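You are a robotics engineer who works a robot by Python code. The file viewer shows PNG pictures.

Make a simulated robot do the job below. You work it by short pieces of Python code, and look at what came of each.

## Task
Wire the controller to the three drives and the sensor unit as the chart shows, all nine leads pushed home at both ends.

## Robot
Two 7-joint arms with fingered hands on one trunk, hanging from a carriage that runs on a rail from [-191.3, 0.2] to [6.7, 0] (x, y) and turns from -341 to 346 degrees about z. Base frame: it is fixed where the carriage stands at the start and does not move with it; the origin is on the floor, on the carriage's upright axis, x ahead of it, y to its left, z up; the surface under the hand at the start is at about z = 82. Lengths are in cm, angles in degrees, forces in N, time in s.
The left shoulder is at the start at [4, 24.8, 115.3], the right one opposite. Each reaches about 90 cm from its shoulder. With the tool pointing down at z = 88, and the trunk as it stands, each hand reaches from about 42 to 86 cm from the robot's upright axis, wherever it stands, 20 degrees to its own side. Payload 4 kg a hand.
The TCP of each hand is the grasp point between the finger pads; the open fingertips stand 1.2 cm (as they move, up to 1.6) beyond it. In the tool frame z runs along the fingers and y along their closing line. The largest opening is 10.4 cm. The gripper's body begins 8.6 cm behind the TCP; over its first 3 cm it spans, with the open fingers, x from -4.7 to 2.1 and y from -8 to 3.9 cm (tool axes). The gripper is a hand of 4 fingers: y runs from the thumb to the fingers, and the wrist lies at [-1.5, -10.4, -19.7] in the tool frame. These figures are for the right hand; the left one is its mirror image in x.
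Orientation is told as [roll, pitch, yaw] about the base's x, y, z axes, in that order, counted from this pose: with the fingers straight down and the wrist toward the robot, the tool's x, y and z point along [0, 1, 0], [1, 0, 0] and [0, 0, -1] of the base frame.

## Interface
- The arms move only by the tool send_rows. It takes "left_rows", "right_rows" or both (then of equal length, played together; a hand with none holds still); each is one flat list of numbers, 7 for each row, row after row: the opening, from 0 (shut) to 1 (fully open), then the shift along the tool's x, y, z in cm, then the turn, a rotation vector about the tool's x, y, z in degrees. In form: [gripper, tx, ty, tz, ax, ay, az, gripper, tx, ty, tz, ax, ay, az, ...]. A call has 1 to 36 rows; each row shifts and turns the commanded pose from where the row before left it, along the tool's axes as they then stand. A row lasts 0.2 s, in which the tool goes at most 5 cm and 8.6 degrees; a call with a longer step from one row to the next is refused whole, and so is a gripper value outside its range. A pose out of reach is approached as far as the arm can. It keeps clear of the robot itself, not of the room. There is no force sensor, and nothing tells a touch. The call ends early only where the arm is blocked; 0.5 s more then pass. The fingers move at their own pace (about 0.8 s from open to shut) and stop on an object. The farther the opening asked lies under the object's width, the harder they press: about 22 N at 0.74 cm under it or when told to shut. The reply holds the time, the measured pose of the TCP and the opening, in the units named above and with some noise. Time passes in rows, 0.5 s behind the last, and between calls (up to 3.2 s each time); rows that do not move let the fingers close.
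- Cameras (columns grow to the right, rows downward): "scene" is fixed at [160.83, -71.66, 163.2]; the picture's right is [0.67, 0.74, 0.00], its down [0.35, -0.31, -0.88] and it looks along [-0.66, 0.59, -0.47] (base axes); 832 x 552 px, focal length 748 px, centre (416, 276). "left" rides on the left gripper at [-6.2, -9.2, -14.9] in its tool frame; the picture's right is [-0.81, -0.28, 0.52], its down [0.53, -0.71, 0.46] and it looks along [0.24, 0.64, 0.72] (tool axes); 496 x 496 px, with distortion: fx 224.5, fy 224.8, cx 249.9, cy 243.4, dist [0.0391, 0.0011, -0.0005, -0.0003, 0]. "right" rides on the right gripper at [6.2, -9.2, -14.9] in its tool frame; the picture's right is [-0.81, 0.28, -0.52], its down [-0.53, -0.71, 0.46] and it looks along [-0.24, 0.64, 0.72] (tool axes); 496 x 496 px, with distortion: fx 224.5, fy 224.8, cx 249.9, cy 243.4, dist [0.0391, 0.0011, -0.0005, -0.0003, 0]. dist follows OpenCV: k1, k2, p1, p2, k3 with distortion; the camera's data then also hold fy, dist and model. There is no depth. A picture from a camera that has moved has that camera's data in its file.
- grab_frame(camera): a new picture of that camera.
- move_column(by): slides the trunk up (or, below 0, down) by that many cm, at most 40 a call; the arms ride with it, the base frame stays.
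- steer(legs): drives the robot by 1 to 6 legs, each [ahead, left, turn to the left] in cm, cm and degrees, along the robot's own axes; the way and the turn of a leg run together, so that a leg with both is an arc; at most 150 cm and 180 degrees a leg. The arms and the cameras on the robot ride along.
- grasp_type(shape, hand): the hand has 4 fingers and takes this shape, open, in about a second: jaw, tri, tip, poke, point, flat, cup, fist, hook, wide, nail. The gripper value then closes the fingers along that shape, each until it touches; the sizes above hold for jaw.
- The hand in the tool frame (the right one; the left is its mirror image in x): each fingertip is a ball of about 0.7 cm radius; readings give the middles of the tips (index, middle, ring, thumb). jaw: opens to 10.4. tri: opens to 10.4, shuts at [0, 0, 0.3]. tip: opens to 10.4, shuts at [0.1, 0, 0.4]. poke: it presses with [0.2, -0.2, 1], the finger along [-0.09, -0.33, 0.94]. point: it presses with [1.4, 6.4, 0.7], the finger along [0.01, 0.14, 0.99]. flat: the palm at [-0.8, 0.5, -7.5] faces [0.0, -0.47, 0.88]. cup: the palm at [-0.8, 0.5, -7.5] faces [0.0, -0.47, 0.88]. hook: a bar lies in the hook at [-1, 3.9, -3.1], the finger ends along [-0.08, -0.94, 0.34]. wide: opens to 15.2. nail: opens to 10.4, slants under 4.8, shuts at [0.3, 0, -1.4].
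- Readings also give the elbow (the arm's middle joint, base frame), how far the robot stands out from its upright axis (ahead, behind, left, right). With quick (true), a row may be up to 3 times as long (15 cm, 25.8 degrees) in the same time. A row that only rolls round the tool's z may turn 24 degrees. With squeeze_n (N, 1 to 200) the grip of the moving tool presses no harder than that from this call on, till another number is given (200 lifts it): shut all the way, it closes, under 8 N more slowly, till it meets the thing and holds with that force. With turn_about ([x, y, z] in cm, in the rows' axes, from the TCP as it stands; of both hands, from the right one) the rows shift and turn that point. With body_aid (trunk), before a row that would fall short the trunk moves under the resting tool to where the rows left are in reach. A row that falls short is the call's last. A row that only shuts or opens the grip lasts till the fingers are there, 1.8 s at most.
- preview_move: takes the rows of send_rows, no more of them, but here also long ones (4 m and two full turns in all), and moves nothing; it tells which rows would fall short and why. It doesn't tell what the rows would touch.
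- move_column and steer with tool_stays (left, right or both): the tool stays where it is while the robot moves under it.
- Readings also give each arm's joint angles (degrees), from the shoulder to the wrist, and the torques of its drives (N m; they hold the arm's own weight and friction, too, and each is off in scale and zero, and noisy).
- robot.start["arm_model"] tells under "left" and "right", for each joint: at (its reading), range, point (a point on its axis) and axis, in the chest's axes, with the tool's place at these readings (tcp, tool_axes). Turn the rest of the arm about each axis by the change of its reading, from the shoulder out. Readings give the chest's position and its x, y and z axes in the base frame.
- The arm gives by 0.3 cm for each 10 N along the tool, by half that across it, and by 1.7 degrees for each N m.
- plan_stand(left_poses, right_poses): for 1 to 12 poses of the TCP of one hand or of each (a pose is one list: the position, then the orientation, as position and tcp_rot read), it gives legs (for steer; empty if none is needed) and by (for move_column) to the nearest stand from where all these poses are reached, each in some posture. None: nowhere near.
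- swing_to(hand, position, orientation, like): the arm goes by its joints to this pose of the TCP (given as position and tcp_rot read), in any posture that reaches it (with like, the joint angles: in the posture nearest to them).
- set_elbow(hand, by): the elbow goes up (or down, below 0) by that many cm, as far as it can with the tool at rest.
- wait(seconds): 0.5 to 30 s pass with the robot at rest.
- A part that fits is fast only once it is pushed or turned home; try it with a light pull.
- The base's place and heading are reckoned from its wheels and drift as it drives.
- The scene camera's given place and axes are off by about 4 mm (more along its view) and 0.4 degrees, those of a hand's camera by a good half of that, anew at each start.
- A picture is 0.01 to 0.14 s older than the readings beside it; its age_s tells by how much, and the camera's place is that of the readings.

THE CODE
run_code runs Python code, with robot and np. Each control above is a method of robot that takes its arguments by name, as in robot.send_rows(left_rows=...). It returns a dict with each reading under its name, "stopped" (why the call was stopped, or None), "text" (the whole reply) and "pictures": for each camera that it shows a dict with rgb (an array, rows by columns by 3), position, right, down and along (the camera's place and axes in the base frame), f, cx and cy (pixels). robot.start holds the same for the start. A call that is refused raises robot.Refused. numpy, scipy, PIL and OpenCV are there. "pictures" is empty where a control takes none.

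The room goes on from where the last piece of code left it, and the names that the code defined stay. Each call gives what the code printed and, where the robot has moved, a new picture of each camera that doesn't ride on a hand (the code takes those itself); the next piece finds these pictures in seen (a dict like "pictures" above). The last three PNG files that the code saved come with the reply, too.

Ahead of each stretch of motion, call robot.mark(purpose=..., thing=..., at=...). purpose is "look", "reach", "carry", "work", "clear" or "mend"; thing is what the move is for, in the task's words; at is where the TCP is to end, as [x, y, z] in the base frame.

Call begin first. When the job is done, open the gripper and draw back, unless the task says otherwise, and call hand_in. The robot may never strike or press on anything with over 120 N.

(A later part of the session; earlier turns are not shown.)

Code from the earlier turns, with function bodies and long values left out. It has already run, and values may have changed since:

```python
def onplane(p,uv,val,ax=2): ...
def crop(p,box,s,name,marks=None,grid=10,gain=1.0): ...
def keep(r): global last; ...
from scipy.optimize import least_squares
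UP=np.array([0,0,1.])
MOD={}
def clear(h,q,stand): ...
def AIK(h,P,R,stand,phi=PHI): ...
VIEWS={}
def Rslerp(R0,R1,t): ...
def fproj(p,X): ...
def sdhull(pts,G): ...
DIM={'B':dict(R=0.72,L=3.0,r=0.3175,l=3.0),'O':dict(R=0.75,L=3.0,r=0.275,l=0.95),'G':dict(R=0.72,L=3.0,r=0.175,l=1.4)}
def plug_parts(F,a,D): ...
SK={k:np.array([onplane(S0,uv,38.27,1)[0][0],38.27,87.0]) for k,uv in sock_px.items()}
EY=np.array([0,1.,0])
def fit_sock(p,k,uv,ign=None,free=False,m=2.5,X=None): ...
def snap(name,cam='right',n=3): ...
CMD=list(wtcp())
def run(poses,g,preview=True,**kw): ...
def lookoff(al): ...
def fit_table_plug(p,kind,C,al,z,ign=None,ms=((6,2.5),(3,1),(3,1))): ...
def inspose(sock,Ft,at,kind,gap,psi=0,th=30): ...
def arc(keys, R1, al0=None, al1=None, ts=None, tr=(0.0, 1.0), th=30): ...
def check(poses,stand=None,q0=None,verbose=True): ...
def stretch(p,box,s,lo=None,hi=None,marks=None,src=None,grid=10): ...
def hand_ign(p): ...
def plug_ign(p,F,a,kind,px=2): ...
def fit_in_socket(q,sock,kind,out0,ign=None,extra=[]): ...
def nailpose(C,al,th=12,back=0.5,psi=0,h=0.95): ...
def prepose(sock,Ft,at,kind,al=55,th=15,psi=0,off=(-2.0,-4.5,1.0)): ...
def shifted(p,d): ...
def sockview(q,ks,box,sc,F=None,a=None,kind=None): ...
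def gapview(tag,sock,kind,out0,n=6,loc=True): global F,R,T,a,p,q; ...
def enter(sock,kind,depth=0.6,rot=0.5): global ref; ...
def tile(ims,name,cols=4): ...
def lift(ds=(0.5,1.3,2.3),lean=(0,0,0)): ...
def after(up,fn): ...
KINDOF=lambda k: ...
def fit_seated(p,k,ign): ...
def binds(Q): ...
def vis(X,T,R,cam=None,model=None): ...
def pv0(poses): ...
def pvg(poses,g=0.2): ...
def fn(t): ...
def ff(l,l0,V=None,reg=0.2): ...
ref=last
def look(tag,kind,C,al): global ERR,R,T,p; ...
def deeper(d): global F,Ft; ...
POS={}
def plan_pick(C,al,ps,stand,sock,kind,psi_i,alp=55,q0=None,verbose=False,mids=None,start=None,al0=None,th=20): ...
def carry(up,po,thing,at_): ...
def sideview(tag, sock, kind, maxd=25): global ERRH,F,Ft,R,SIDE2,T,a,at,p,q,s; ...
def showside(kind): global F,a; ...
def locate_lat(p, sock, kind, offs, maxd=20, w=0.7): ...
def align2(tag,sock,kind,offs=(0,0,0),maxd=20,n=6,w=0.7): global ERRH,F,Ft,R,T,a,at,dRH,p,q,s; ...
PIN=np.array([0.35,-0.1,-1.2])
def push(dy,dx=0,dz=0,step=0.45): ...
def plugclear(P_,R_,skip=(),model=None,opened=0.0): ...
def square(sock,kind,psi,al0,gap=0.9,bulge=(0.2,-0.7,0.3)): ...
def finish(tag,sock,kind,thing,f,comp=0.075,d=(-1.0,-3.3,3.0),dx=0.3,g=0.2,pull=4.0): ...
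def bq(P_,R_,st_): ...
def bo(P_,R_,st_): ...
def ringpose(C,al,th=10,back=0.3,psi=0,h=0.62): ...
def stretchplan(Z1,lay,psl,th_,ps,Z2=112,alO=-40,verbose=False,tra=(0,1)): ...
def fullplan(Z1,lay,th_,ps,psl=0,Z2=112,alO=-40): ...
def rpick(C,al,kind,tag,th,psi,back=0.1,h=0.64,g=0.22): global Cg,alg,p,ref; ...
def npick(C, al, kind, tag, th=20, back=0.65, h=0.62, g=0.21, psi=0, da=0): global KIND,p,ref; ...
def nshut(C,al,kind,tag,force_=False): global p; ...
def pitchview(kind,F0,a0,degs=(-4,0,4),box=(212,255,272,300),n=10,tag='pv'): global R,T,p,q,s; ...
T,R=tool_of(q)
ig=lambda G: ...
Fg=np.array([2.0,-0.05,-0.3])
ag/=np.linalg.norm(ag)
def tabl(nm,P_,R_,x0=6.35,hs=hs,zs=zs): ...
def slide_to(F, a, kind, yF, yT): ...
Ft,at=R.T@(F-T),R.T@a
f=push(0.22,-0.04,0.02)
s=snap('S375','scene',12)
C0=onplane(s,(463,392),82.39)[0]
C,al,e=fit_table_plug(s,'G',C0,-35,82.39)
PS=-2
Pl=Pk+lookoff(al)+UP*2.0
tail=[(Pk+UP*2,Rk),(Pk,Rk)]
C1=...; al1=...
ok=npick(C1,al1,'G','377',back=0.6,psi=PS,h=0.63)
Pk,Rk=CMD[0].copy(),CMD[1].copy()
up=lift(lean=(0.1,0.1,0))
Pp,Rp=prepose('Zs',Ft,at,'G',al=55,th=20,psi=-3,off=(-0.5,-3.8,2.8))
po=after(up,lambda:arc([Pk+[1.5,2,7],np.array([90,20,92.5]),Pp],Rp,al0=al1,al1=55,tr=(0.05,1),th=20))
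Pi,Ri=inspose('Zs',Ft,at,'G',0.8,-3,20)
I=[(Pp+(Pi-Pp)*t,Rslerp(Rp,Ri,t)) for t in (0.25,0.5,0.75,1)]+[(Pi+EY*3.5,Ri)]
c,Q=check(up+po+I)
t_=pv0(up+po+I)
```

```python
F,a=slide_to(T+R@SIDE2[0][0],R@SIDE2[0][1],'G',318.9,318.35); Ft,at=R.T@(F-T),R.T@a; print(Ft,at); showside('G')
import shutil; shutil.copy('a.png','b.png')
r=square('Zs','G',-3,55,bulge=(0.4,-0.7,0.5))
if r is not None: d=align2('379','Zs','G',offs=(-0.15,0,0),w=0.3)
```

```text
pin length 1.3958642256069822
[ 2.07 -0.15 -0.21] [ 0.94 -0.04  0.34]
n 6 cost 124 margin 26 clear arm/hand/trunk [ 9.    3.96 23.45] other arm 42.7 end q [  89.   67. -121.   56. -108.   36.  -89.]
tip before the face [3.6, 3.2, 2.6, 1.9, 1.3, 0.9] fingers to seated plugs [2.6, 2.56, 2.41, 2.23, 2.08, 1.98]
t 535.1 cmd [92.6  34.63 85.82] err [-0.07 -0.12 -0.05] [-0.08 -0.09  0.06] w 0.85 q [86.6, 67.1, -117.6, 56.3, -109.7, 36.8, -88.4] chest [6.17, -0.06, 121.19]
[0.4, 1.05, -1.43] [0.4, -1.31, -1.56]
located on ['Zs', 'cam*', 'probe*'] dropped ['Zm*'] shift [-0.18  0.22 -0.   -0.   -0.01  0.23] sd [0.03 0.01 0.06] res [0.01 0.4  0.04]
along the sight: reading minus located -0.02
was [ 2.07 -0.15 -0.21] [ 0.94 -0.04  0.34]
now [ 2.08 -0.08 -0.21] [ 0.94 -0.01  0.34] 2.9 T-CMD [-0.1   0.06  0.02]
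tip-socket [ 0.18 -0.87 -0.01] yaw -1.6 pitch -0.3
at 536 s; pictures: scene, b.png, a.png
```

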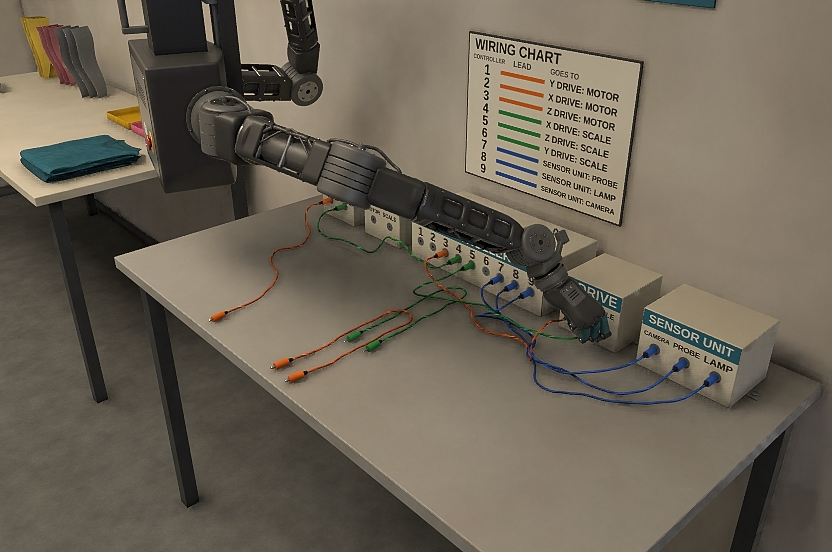

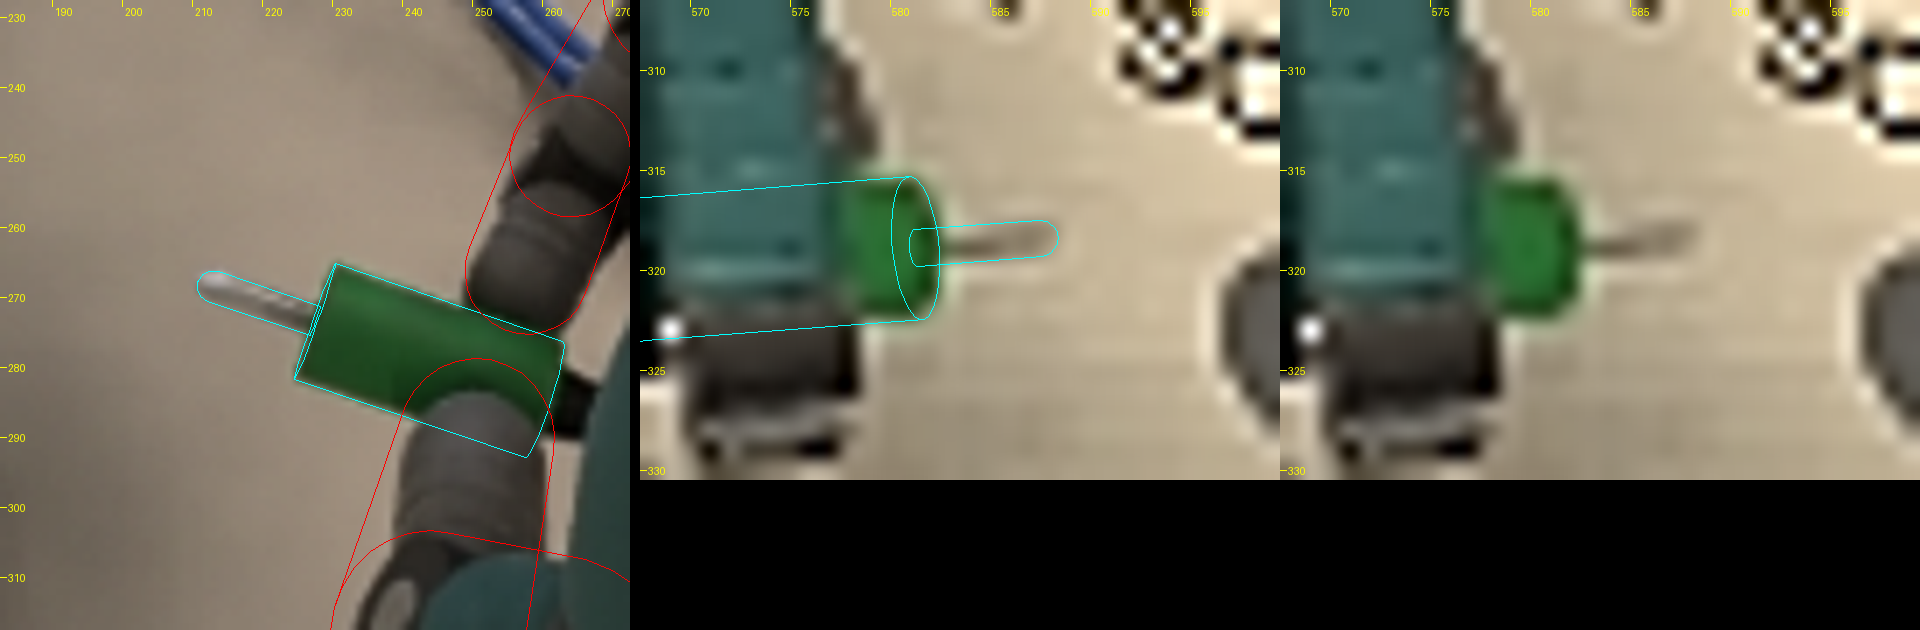

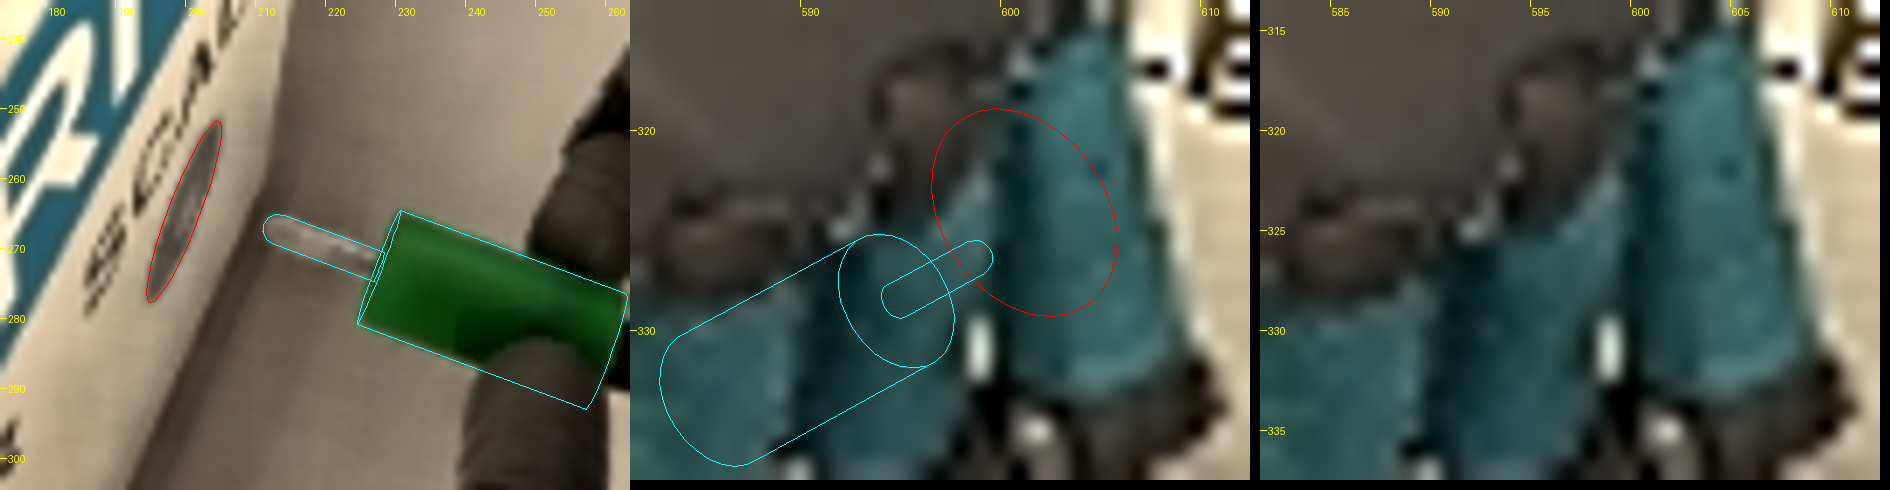

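```python
robot.mark(purpose='work',thing='third green lead, push the plug into the Z drive SCALE socket',at=[92.4,36.9,85.8])
f=enter('Zs','G',depth=0.6,rot=0.5); f=ff(last,ref,PIN,0.1)[0]; print(f)
x=gapview('380','Zs','G',0.9)
```

```text
t 537.0 cmd [92.47 36.1  85.82] err [ 0.01 -0.34 -0.16] [-0.13  0.01 -0.44] w 0.86 q [85.7, 64.7, -117.0, 53.5, -108.0, 36.6, -89.6] chest [6.18, -0.11, 121.19]
F [ 0.39 -1.42 -0.76] [[0.4, 1.05, -1.43], [-0.8, -0.21, -5.8], [-2.58, -0.4, -6.58], [0.18, -1.33, -1.62]]
[ 0.62 -1.6  -0.92]
located on ['Zs', 'cam*'] dropped ['Zm*'] shift [ 0.09  0.16  0.07 -0.   -0.01  0.09] sd [0.04 0.01 0.07] res [0.01 0.26]
camera before the face 1.71 T-CMD [-0.05 -0.14 -0.08] out, yaw, pitch [1.04 0.1  1.14]
at 537 s; pictures: scene, a.png
```

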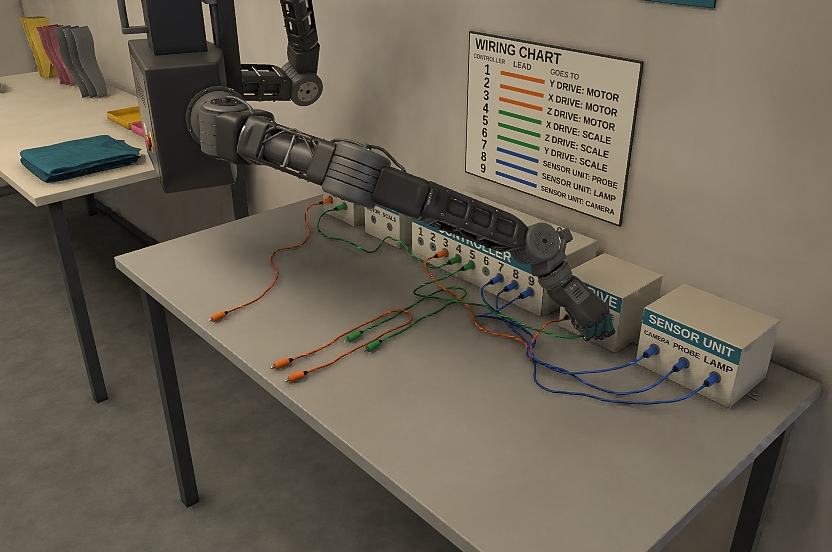

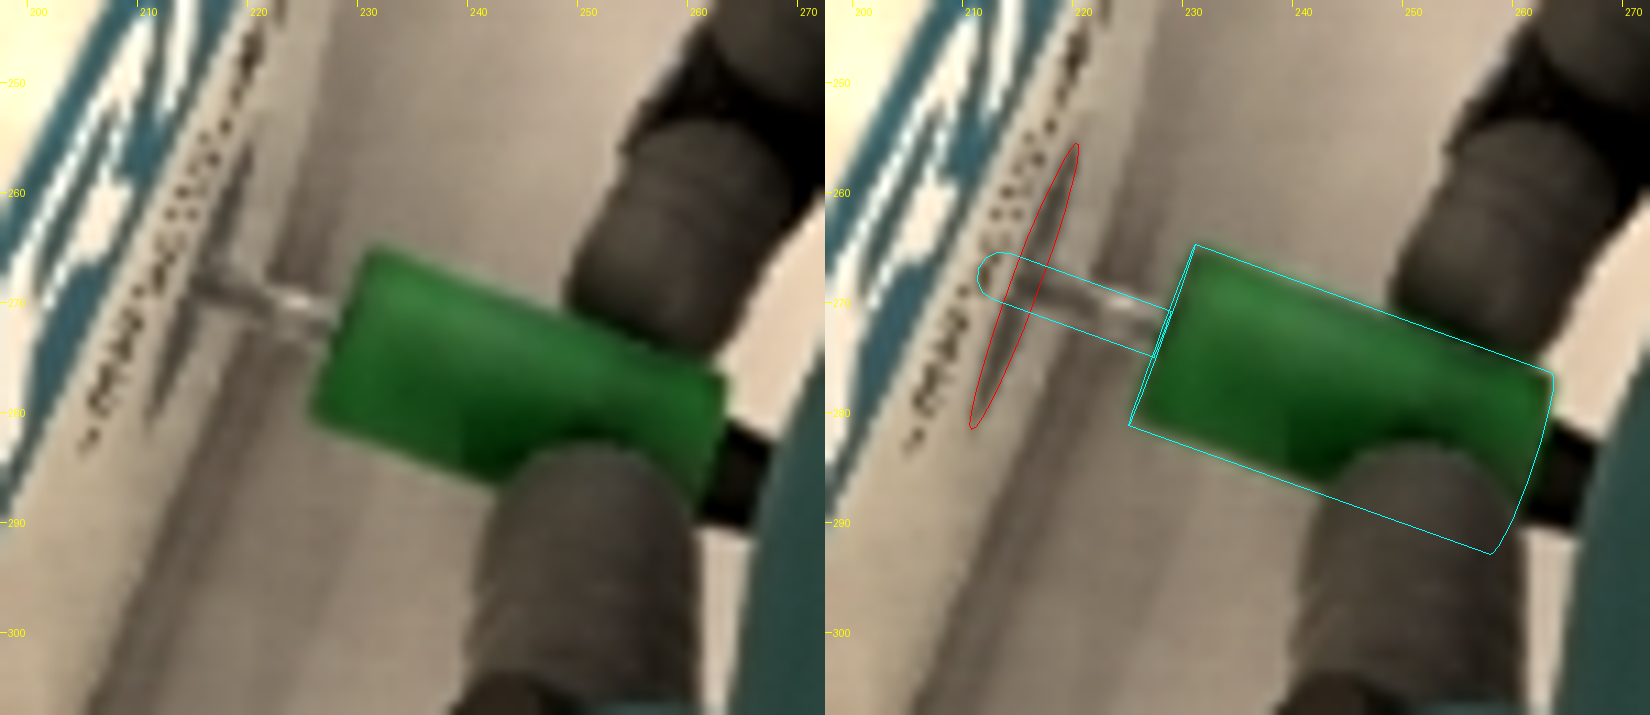

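```python
f=push(1.8,-0.42,0.1); x=gapview('381','Zs','G',0.4)
```

```text
t 538.3 cmd [92.05 37.9  85.92] err [ 0.37 -1.08 -0.08] [-0.32  0.11 -0.53] w 0.83 q [85.1, 62.4, -116.3, 50.9, -106.3, 37.2, -90.8] chest [6.24, -0.11, 121.3]
   F [  1.8 -11.8  -0.2] tips [0.35, 1.05, -1.45] [0.15, -1.21, -1.65]
camera before the face 0.77 T-CMD [ 0.44 -1.07 -0.08] out, yaw, pitch [ 0.26  3.95 -0.23]
at 538 s; pictures: scene, a.png
```

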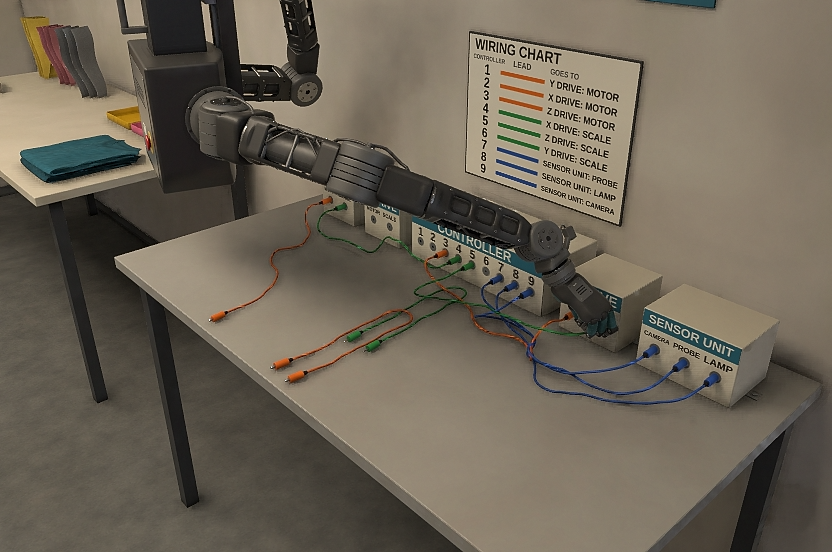

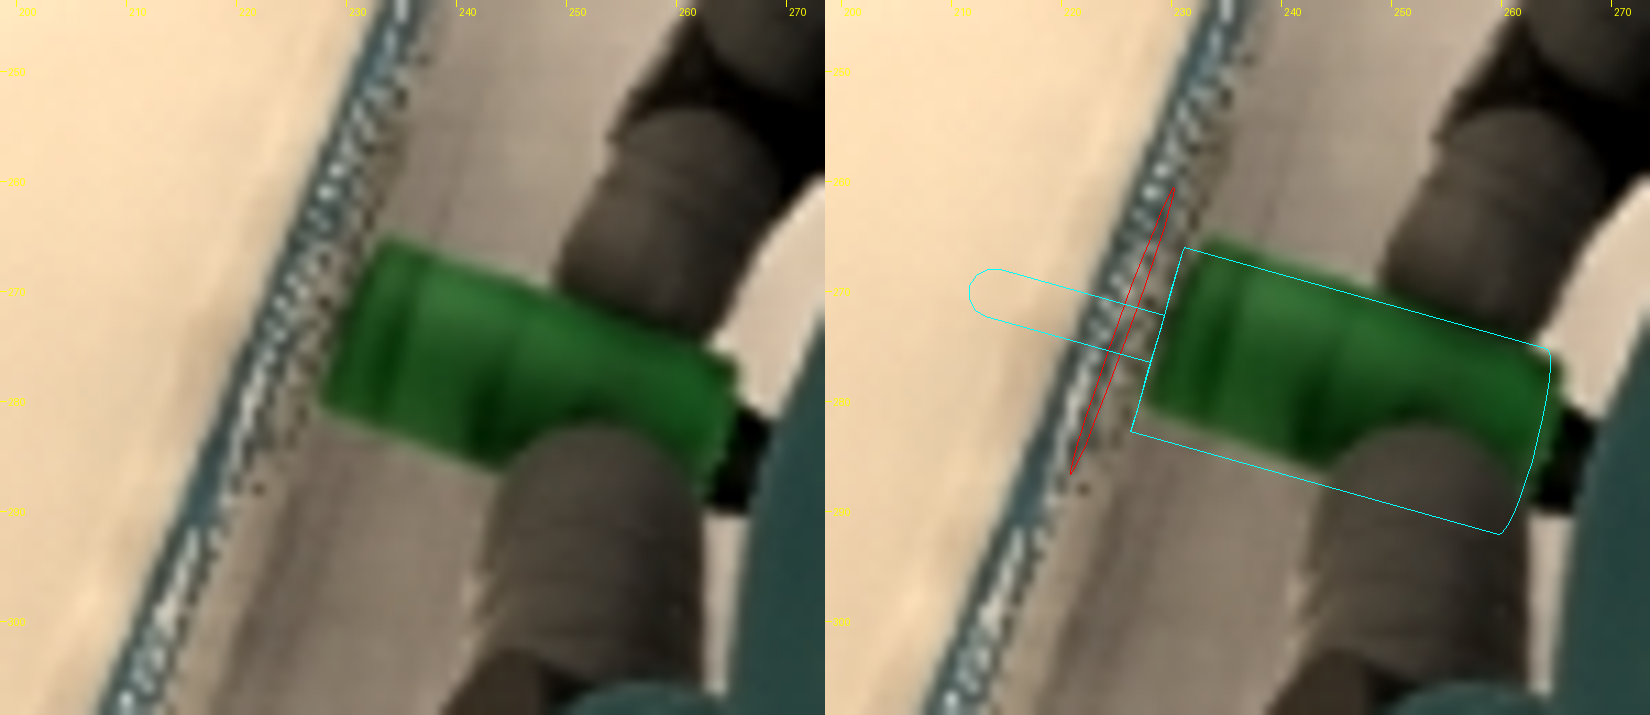

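```python
f=push(0.7,-0.14,0.03); x=gapview('382','Zs','G',0.05)
```

```text
t 539.0 cmd [91.91 38.6  85.95] err [ 0.39 -1.57 -0.15] [-0.32  0.11 -0.63] w 0.83 q [84.6, 61.4, -116.0, 49.6, -105.7, 37.4, -91.2] chest [6.23, -0.32, 121.41]
   F [  1.  -18.1   1.6] tips [0.3, 1.06, -1.38] [0.0, -1.13, -1.6]
camera before the face 0.41 T-CMD [ 0.43 -1.45 -0.05] out, yaw, pitch [ 0.18  1.8  -0.12]
at 539 s; pictures: scene, a.png
```

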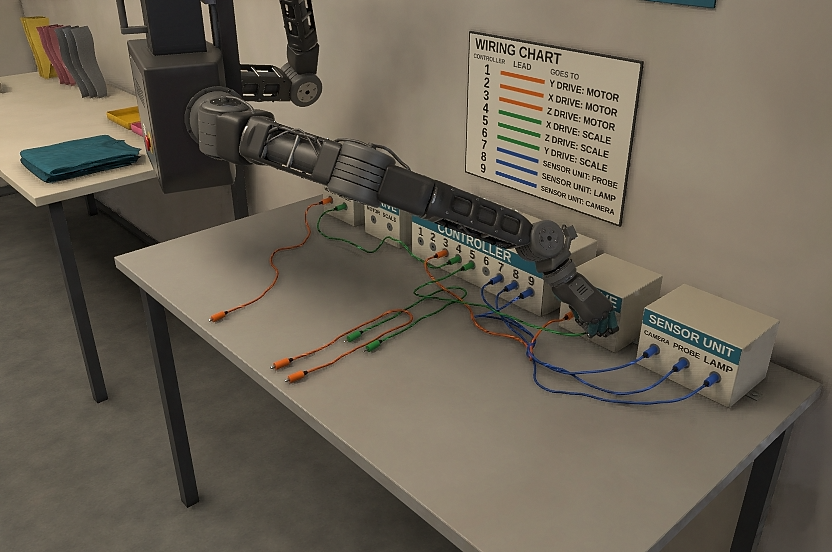

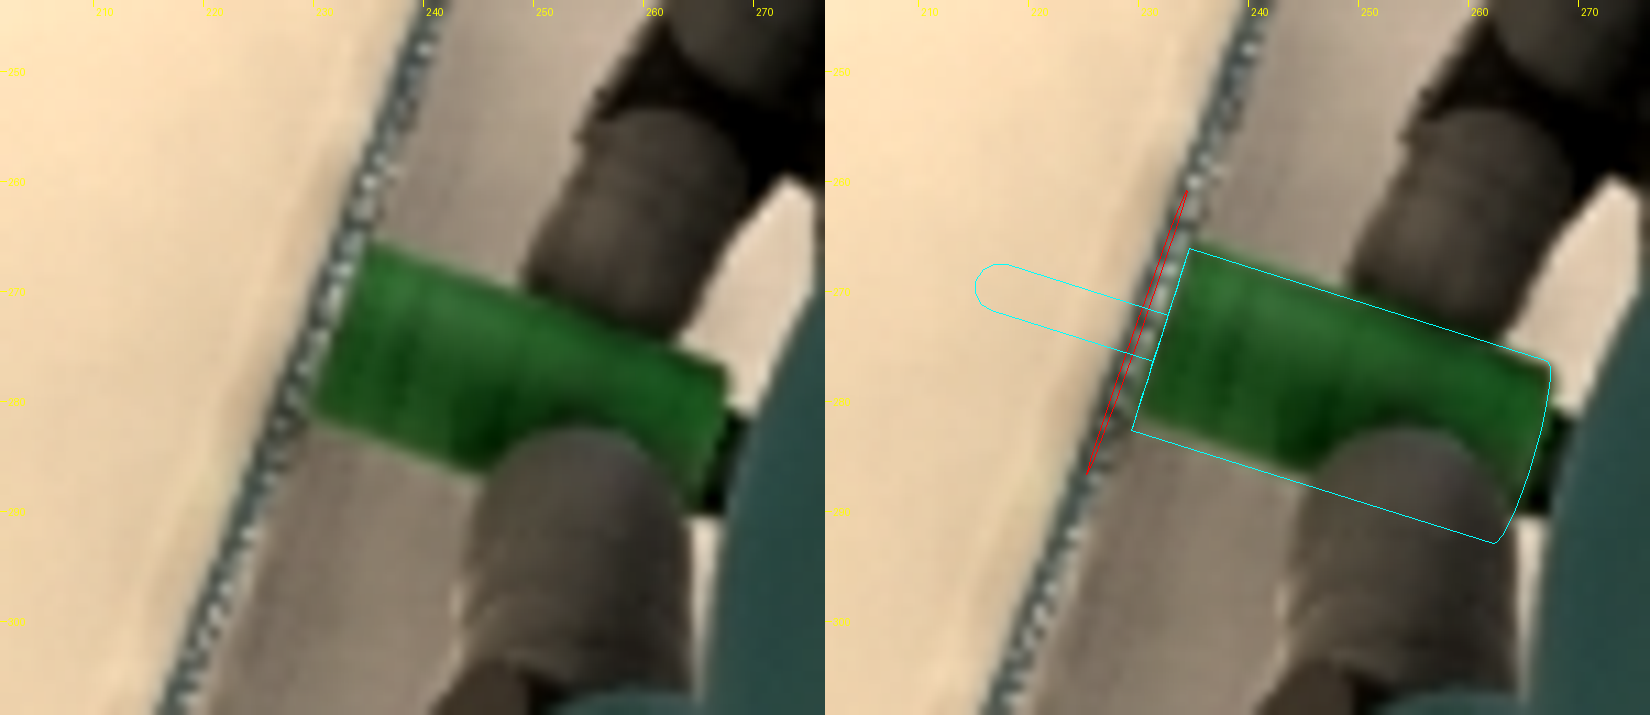

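```python
finish('383','Zs','G','third green lead, plug in the Z drive SCALE socket',f,comp=0.085,d=(0.0,-3.0,3.2),dx=0.6)
```

```text
t 539.9 cmd [92.51 36.72 85.95] err [-0.1   0.18 -0.03] [0.08 0.3  0.15] w 0.81 q [84.9, 63.2, -115.8, 51.3, -106.0, 36.6, -91.9] chest [6.24, 0.06, 121.22]
   F [ 1.1  2.5 -2.6] tips [0.31, 1.05, -1.41] [0.35, -1.22, -1.56]
t 541.6 cmd [92.51 33.72 89.15] err [ 0.12 -0.23 -0.  ] [-0.02  0.1   0.06] w 2.24 q [90.5, 71.7, -115.4, 61.5, -111.1, 40.7, -91.2] chest [6.27, 0.05, 121.23]
located on ['Zm*', 'cam*', 'probe*'] dropped [] shift [-0.28  0.15  0.12  0.01 -0.01 -0.05] sd [0.02 0.02 0.06] res [0.11 0.26 0.05]
camera before the face 3.99 T-CMD [-0.18  0.09  0.1 ] out, yaw, pitch [-0.03 -1.85  1.63]
['7', '4', 'Xs', '8', 'Xm', 'lamp', 'probe', 'cam', '9', '3', 'Zm', '5', 'Zs']
at 542 s; pictures: scene, a.png
```

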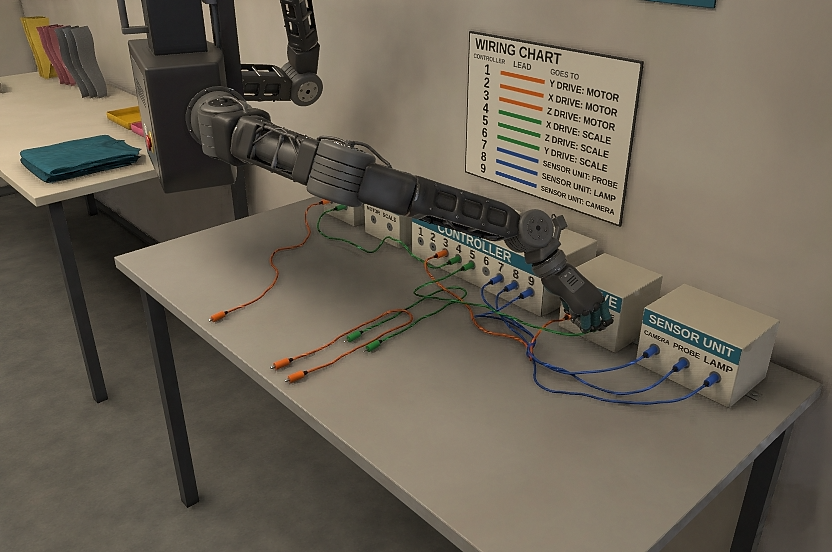

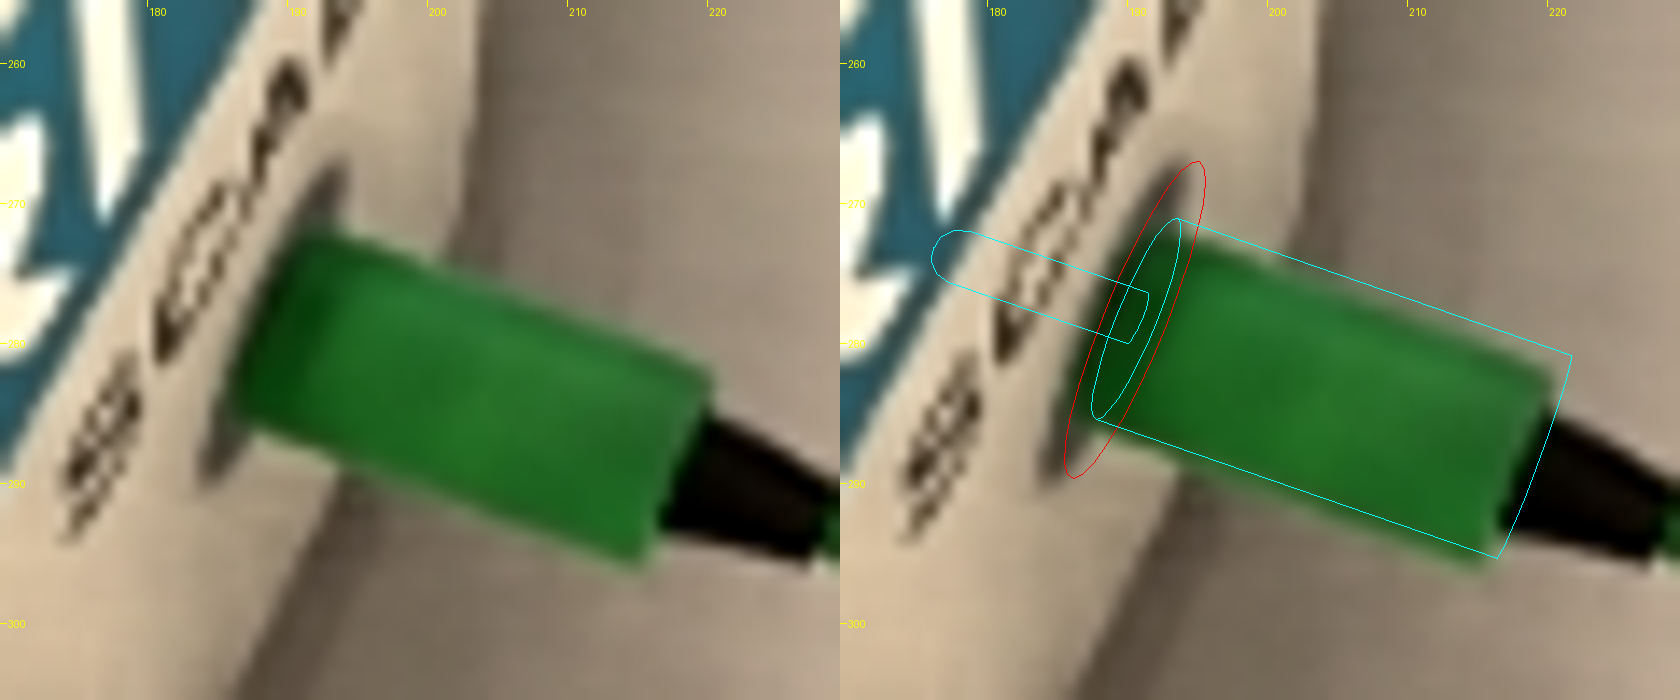

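```python
p=snap('R384',n=16); ims=[]
for k in ('Zm','Zs'):
    c=np.round(fproj(p,SK[k]-EY*1.2)[0]); box=(c[0]-32,c[1]-26,c[0]+32,c[1]+26); ims.append(stretch(p,box,14,grid=5))
tile(ims,'a.png',2)
```

```text
at 542 s; pictures: a.png
```

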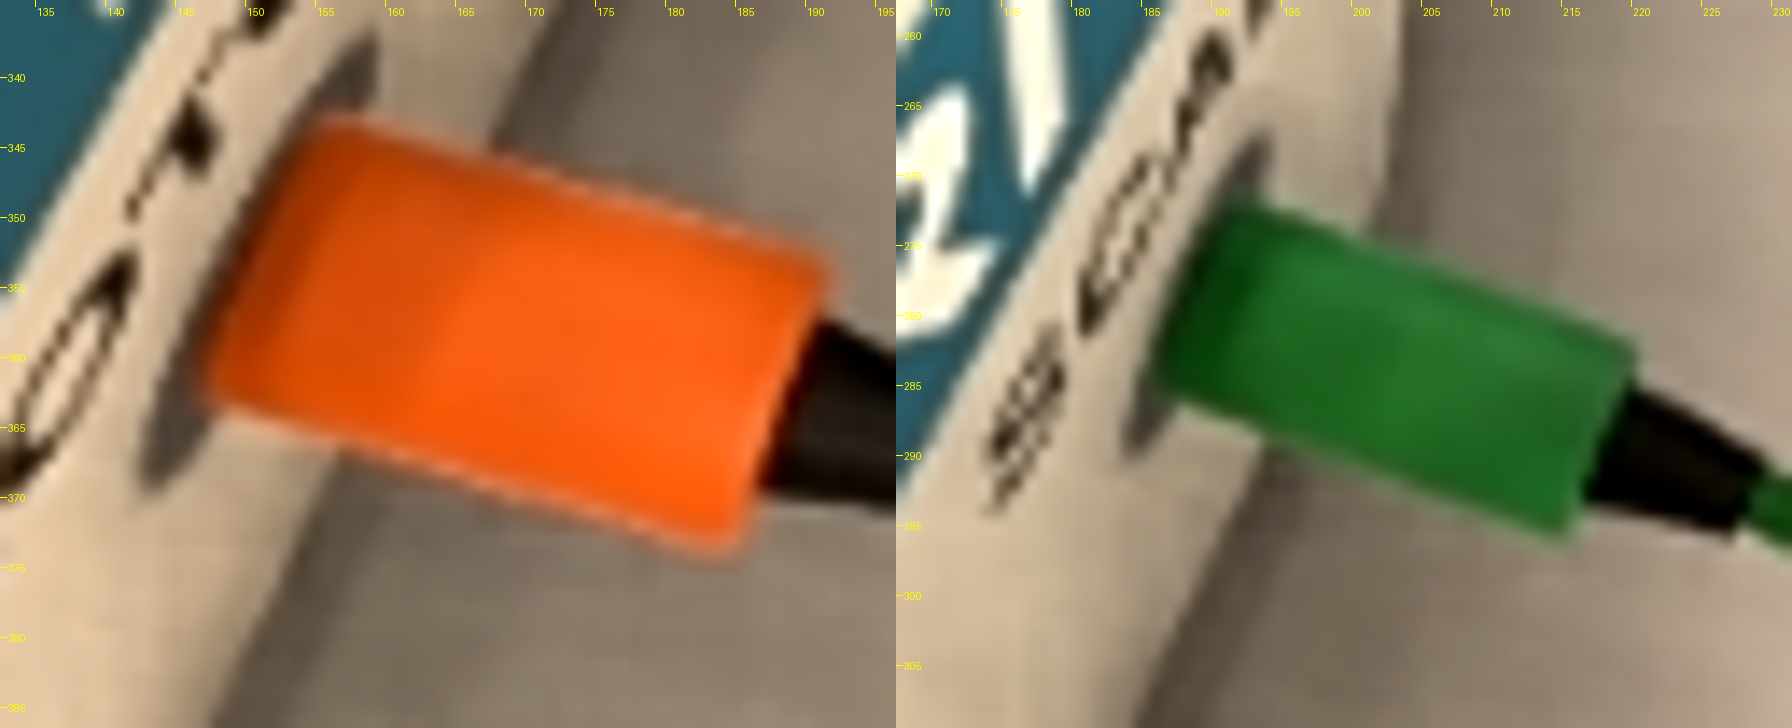

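```python
def ringcheck(p,k,kind=None,show=True,sc=12):
    kind=kind or KINDOF(k); q_=p; hi=hand_ign(p) if p['cam']!='scene' else (lambda G: np.zeros(len(G),bool)); F_,a_=SK[k],EY
    def move(q_,uv,X):
        r=least_squares(lambda d:fproj(shifted(q_,q_['R'][:,:2]@d),X)[0]-uv,np.zeros(2)); return shifted(q_,q_['R'][:,:2]@r.x)
    o=fit_seated(p,k,hi)
    if o: q_=move(p,o[0],SK[k]-EY*1.8)
    for it in range(3):
        pi=plug_ign(q_,F_,a_,kind,0.6); body=fproj(q_,plug_parts(F_,a_,DIM[kind])['body']); ign=lambda G: hi(G)|(sdhull(body,G)<0.6)
        x,e=fit_sock(q_,k,fproj(q_,SK[k])[0],ign,m=2.0); q_=move(q_,x[:2],SK[k])
        y,(F_,a_)=fit_in_socket(q_,k,kind,0.03,hi)
    print(k,'ring rms %.1f'%e,'out %.3f yaw %.1f pitch %.1f'%tuple(y),'px/cm %.1f'%np.linalg.norm(np.diff(fproj(q_,[SK[k],SK[k]-EY]),axis=0)))
    c=np.round(fproj(q_,SK[k]-EY*1.2)[0]); box=(c[0]-30,c[1]-24,c[0]+30,c[1]+24)
    return sockview(q_,[k],box,sc,SK[k],EY,kind)
tile([ringcheck(p,'Zm',sc=14),ringcheck(p,'Zs',sc=14)],'a.png',2)
tile([ringcheck(VIEWS['R363'],'Zm'),ringcheck(VIEWS['R342'],'3'),ringcheck(VIEWS['R374'],'3'),ringcheck(VIEWS['R374'],'4'),ringcheck(VIEWS['R374'],'5'),ringcheck(VIEWS['R374'],'7')],'b.png',3)
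```

```text
Zm ring rms 4.3 out -0.014 yaw 4.0 pitch 11.7 px/cm 13.9
Zs ring rms 3.4 out 0.065 yaw -0.2 pitch 1.2 px/cm 11.1
Zm ring rms 2.5 out 0.119 yaw 3.4 pitch 0.4 px/cm 10.9
3 ring rms 3.1 out 0.019 yaw 4.8 pitch 6.2 px/cm 11.2
3 ring rms 5.0 out 0.096 yaw -1.0 pitch 2.9 px/cm 13.9
4 ring rms 5.6 out 0.086 yaw 0.4 pitch 1.1 px/cm 12.2
5 ring rms 3.6 out 0.060 yaw 1.5 pitch 0.3 px/cm 10.9
7 ring rms 5.3 out 0.053 yaw 0.6 pitch -0.1 px/cm 9.1
at 542 s; pictures: a.png, b.png
```

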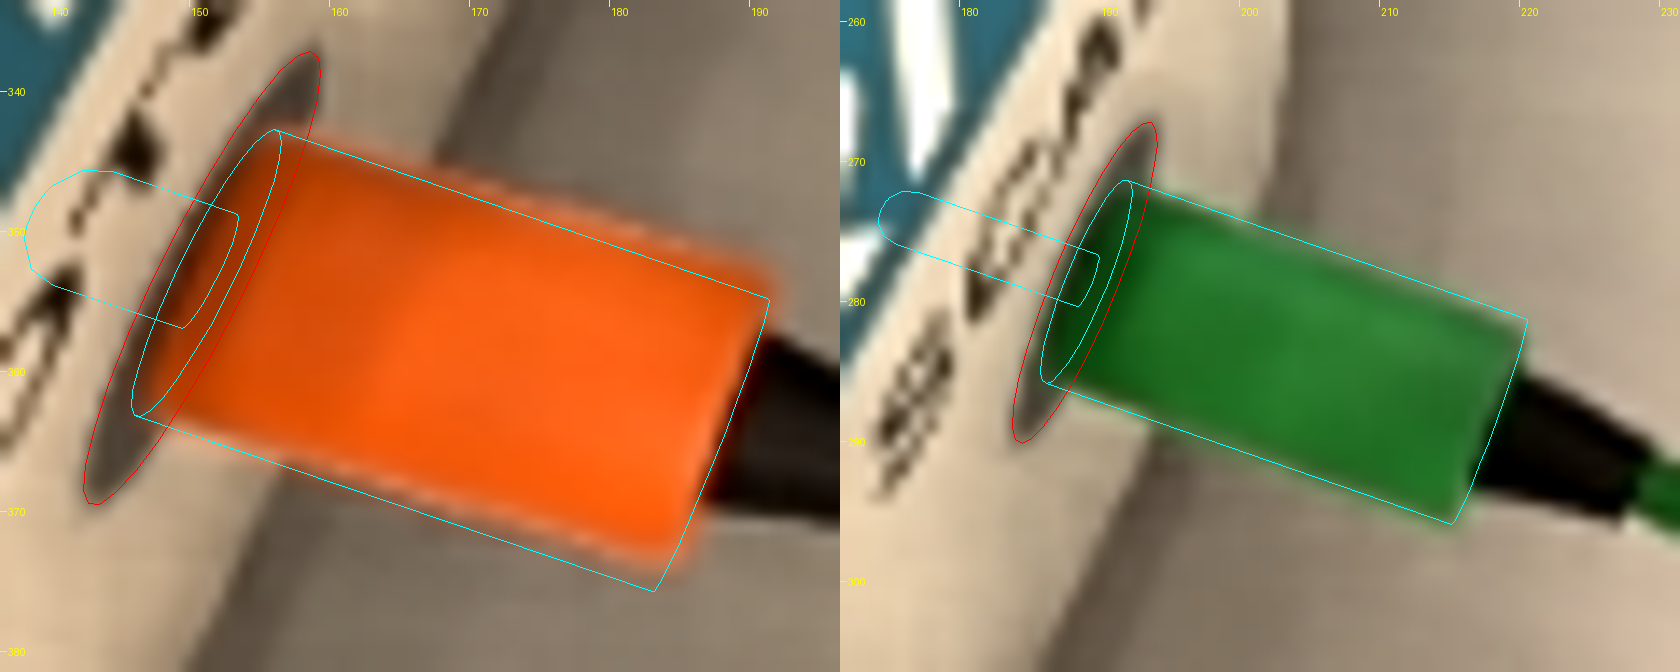

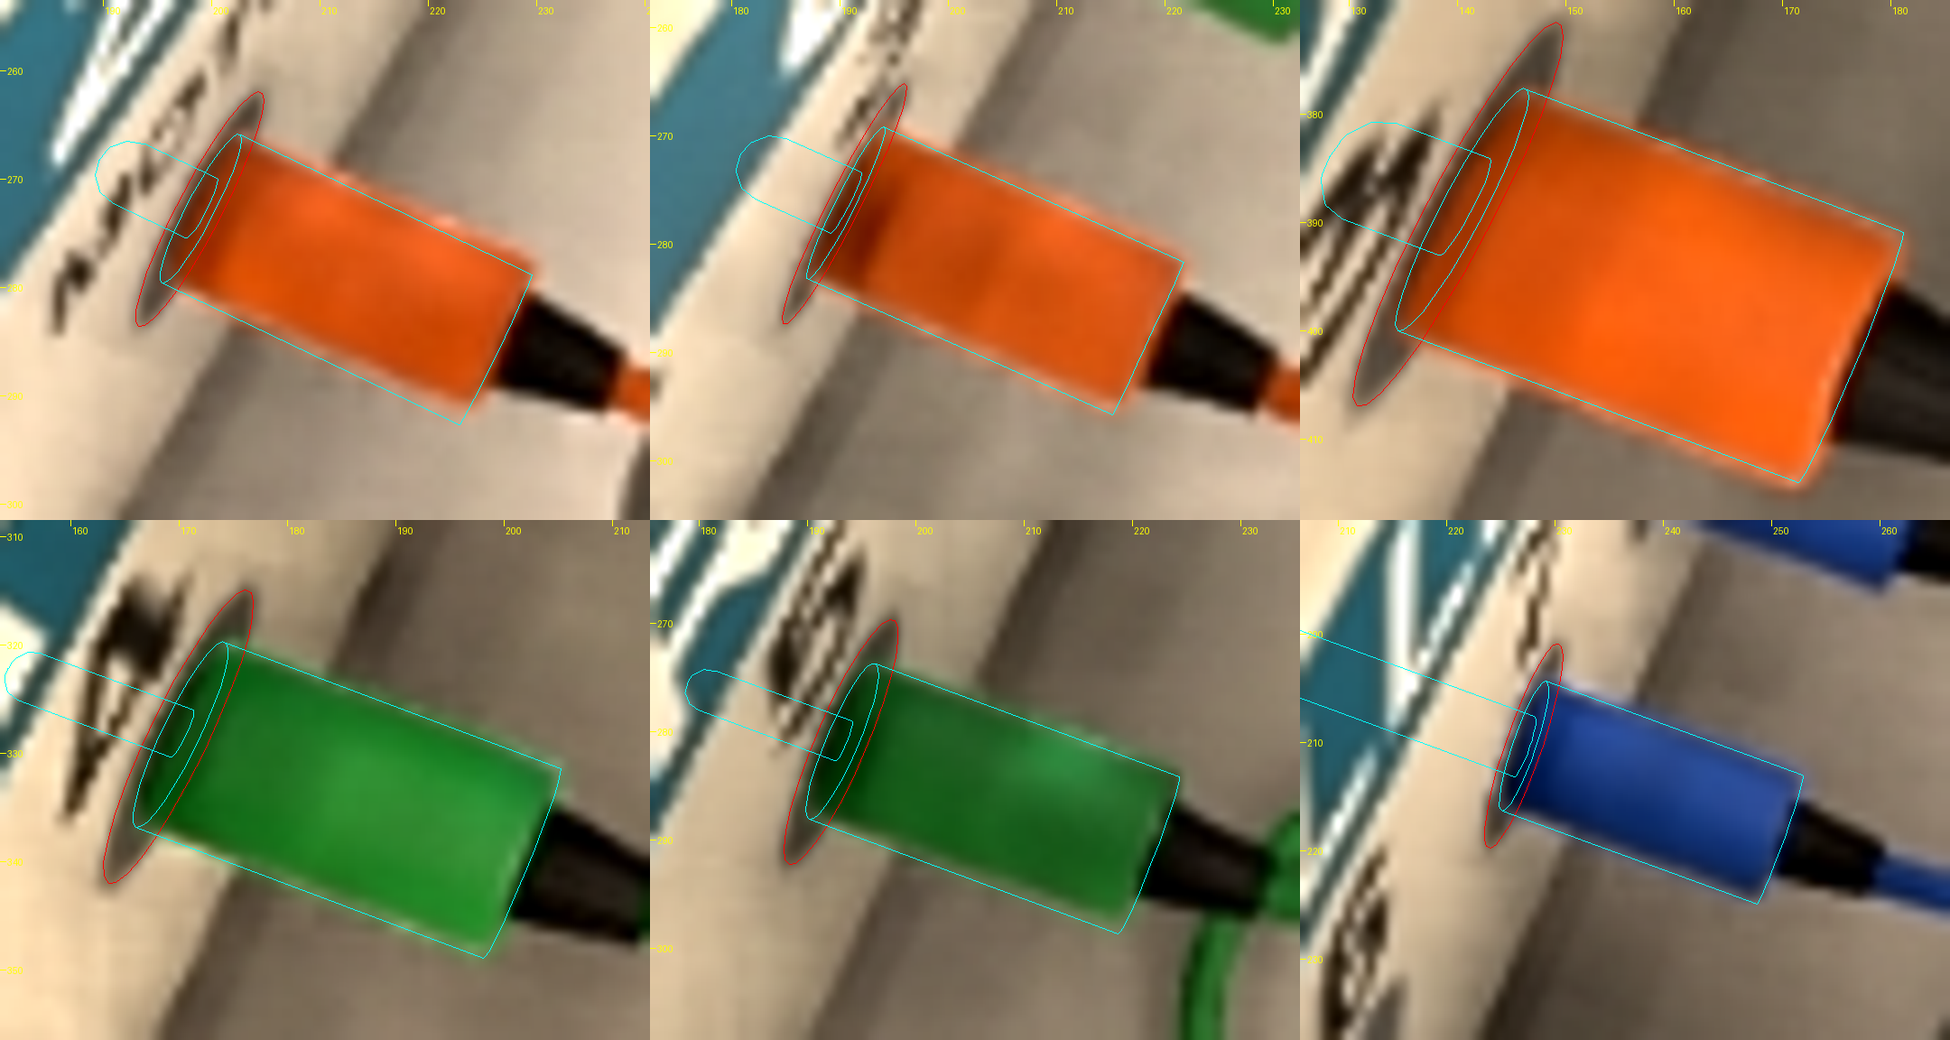

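```python
s=snap('S385','scene',16)
for k,kind in (('O1a','O'),('O2a','O'),('O2b','O'),('G2a','G'),('G2b','G')):
    C,al,e=fit_table_plug(s,kind,*POS[k],82.39); print(k,C,'%.1f'%al,'%.1f'%e,(C-POS[k][0]).round(2)); POS[k]=(C,al)
crop(s,(260,230,540,400),6,'a.png',gain=1.3)
qL=np.array(last['left_joint angles'])
def mg(P_,R_,st_):
    Q=AIK('right',P_,R_,st_)
    if len(Q)==0: return -9
    Q=Q[(Q[:,2]<0)&(Q[:,5]>0)&(Q[:,4]<60)&(Q[:,0]>-40)]
    if len(Q)==0: return -9
    lo_,hi_=MOD['right']['rng'].T; m=np.minimum(Q-lo_,hi_-Q); m[:,3]=np.minimum(Q[:,3]-10,hi_[3]-Q[:,3]); m=m.min(1)
    for i in np.argsort(-m)[:3]:
        c_=clear('right',Q[i],st_)
        if c_[2]>4 and c_[0]>3: return m[i]
    return -5
TG={k:nailpose(*POS[k],20,back=0.6,psi=-3,h=0.62) for k in ('O1a','O2a','O2b','G2a','G2b')}
TG.update({k:inspose(k,Fg,ag,kd,0.3,ps,20) for k,kd,ps in (('1','O',3),('2','O',3),('6','G',-6),('Ym','O',0),('Ys','G',-3))})
import itertools,time as _t
t0=_t.time(); TAB={}
for x0 in (6.3,0,-6,-12,-18):
    for h in (20,32,44,56,68,80):
        for z_ in (118,125,132):
            TAB[(x0,h,z_)]=np.array([mg(*TG[k],(x0,h,z_)) for k in TG])
print(_t.time()-t0,list(TG))
for k_,v in sorted(TAB.items(),key=lambda kv:-np.sort(kv[1])[0])[:8]: print(k_,v.round().astype(int))
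print('without O1a')
for k_,v in sorted(TAB.items(),key=lambda kv:-kv[1][1:].min())[:8]: print(k_,v.round().astype(int))
print('without Y')
for k_,v in sorted(TAB.items(),key=lambda kv:-kv[1][:8].min())[:6]: print(k_,v.round().astype(int))
```

```text
O1a [ 32.25 -11.83  82.39] -82.7 6.7 [-0.06 -0.    0.  ]
O2a [ 56.11 -11.63  82.39] -94.5 5.5 [-0.  0.  0.]
O2b [ 61.5  -11.97  82.39] -94.7 5.9 [-0. -0.  0.]
G2a [57.61  4.56 82.39] -85.2 7.2 [-0.02  0.01  0.  ]
G2b [62.95  5.14 82.39] -84.9 7.7 [0.01 0.01 0.  ]
Traceback (most recent call last):
  File "code408", line 13, in mg
    c_=clear('right',Q[i],st_)
  File "code13", line 58, in clear
    S=spheres(h,q,stand); d=sd_env(S[:,:3])-S[:,3]
                            ~~~~~~^^^^^^^^^
  File "code13", line 48, in sd_env
    d=[sd_box(p,[-10,-16.6,78],[127.3,58.3,TAB]),WALL-p[:,1]]+[sd_box(p,[a,FACE,TAB],[b,c,94.6]) for a,b,c in BOX]+[sd_box(p,[-200,-19,78],[-62,58.3,83])]
       ~~~~~~^^^^^^^^^^^^^^^^^^^^^^^^^^^^^^^^^^^
  File "code13", line 46, in sd_box
    d=np.maximum(np.array(lo)-p,p-np.array(hi)); return np.linalg.norm(np.maximum(d,0),axis=-1)+np.minimum(d.max(-1),0)
                                ~^~~~~~~~~~~~~
TypeError: unsupported operand type(s) for -: 'float' and 'dict'
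at 542 s; pictures: a.png
```

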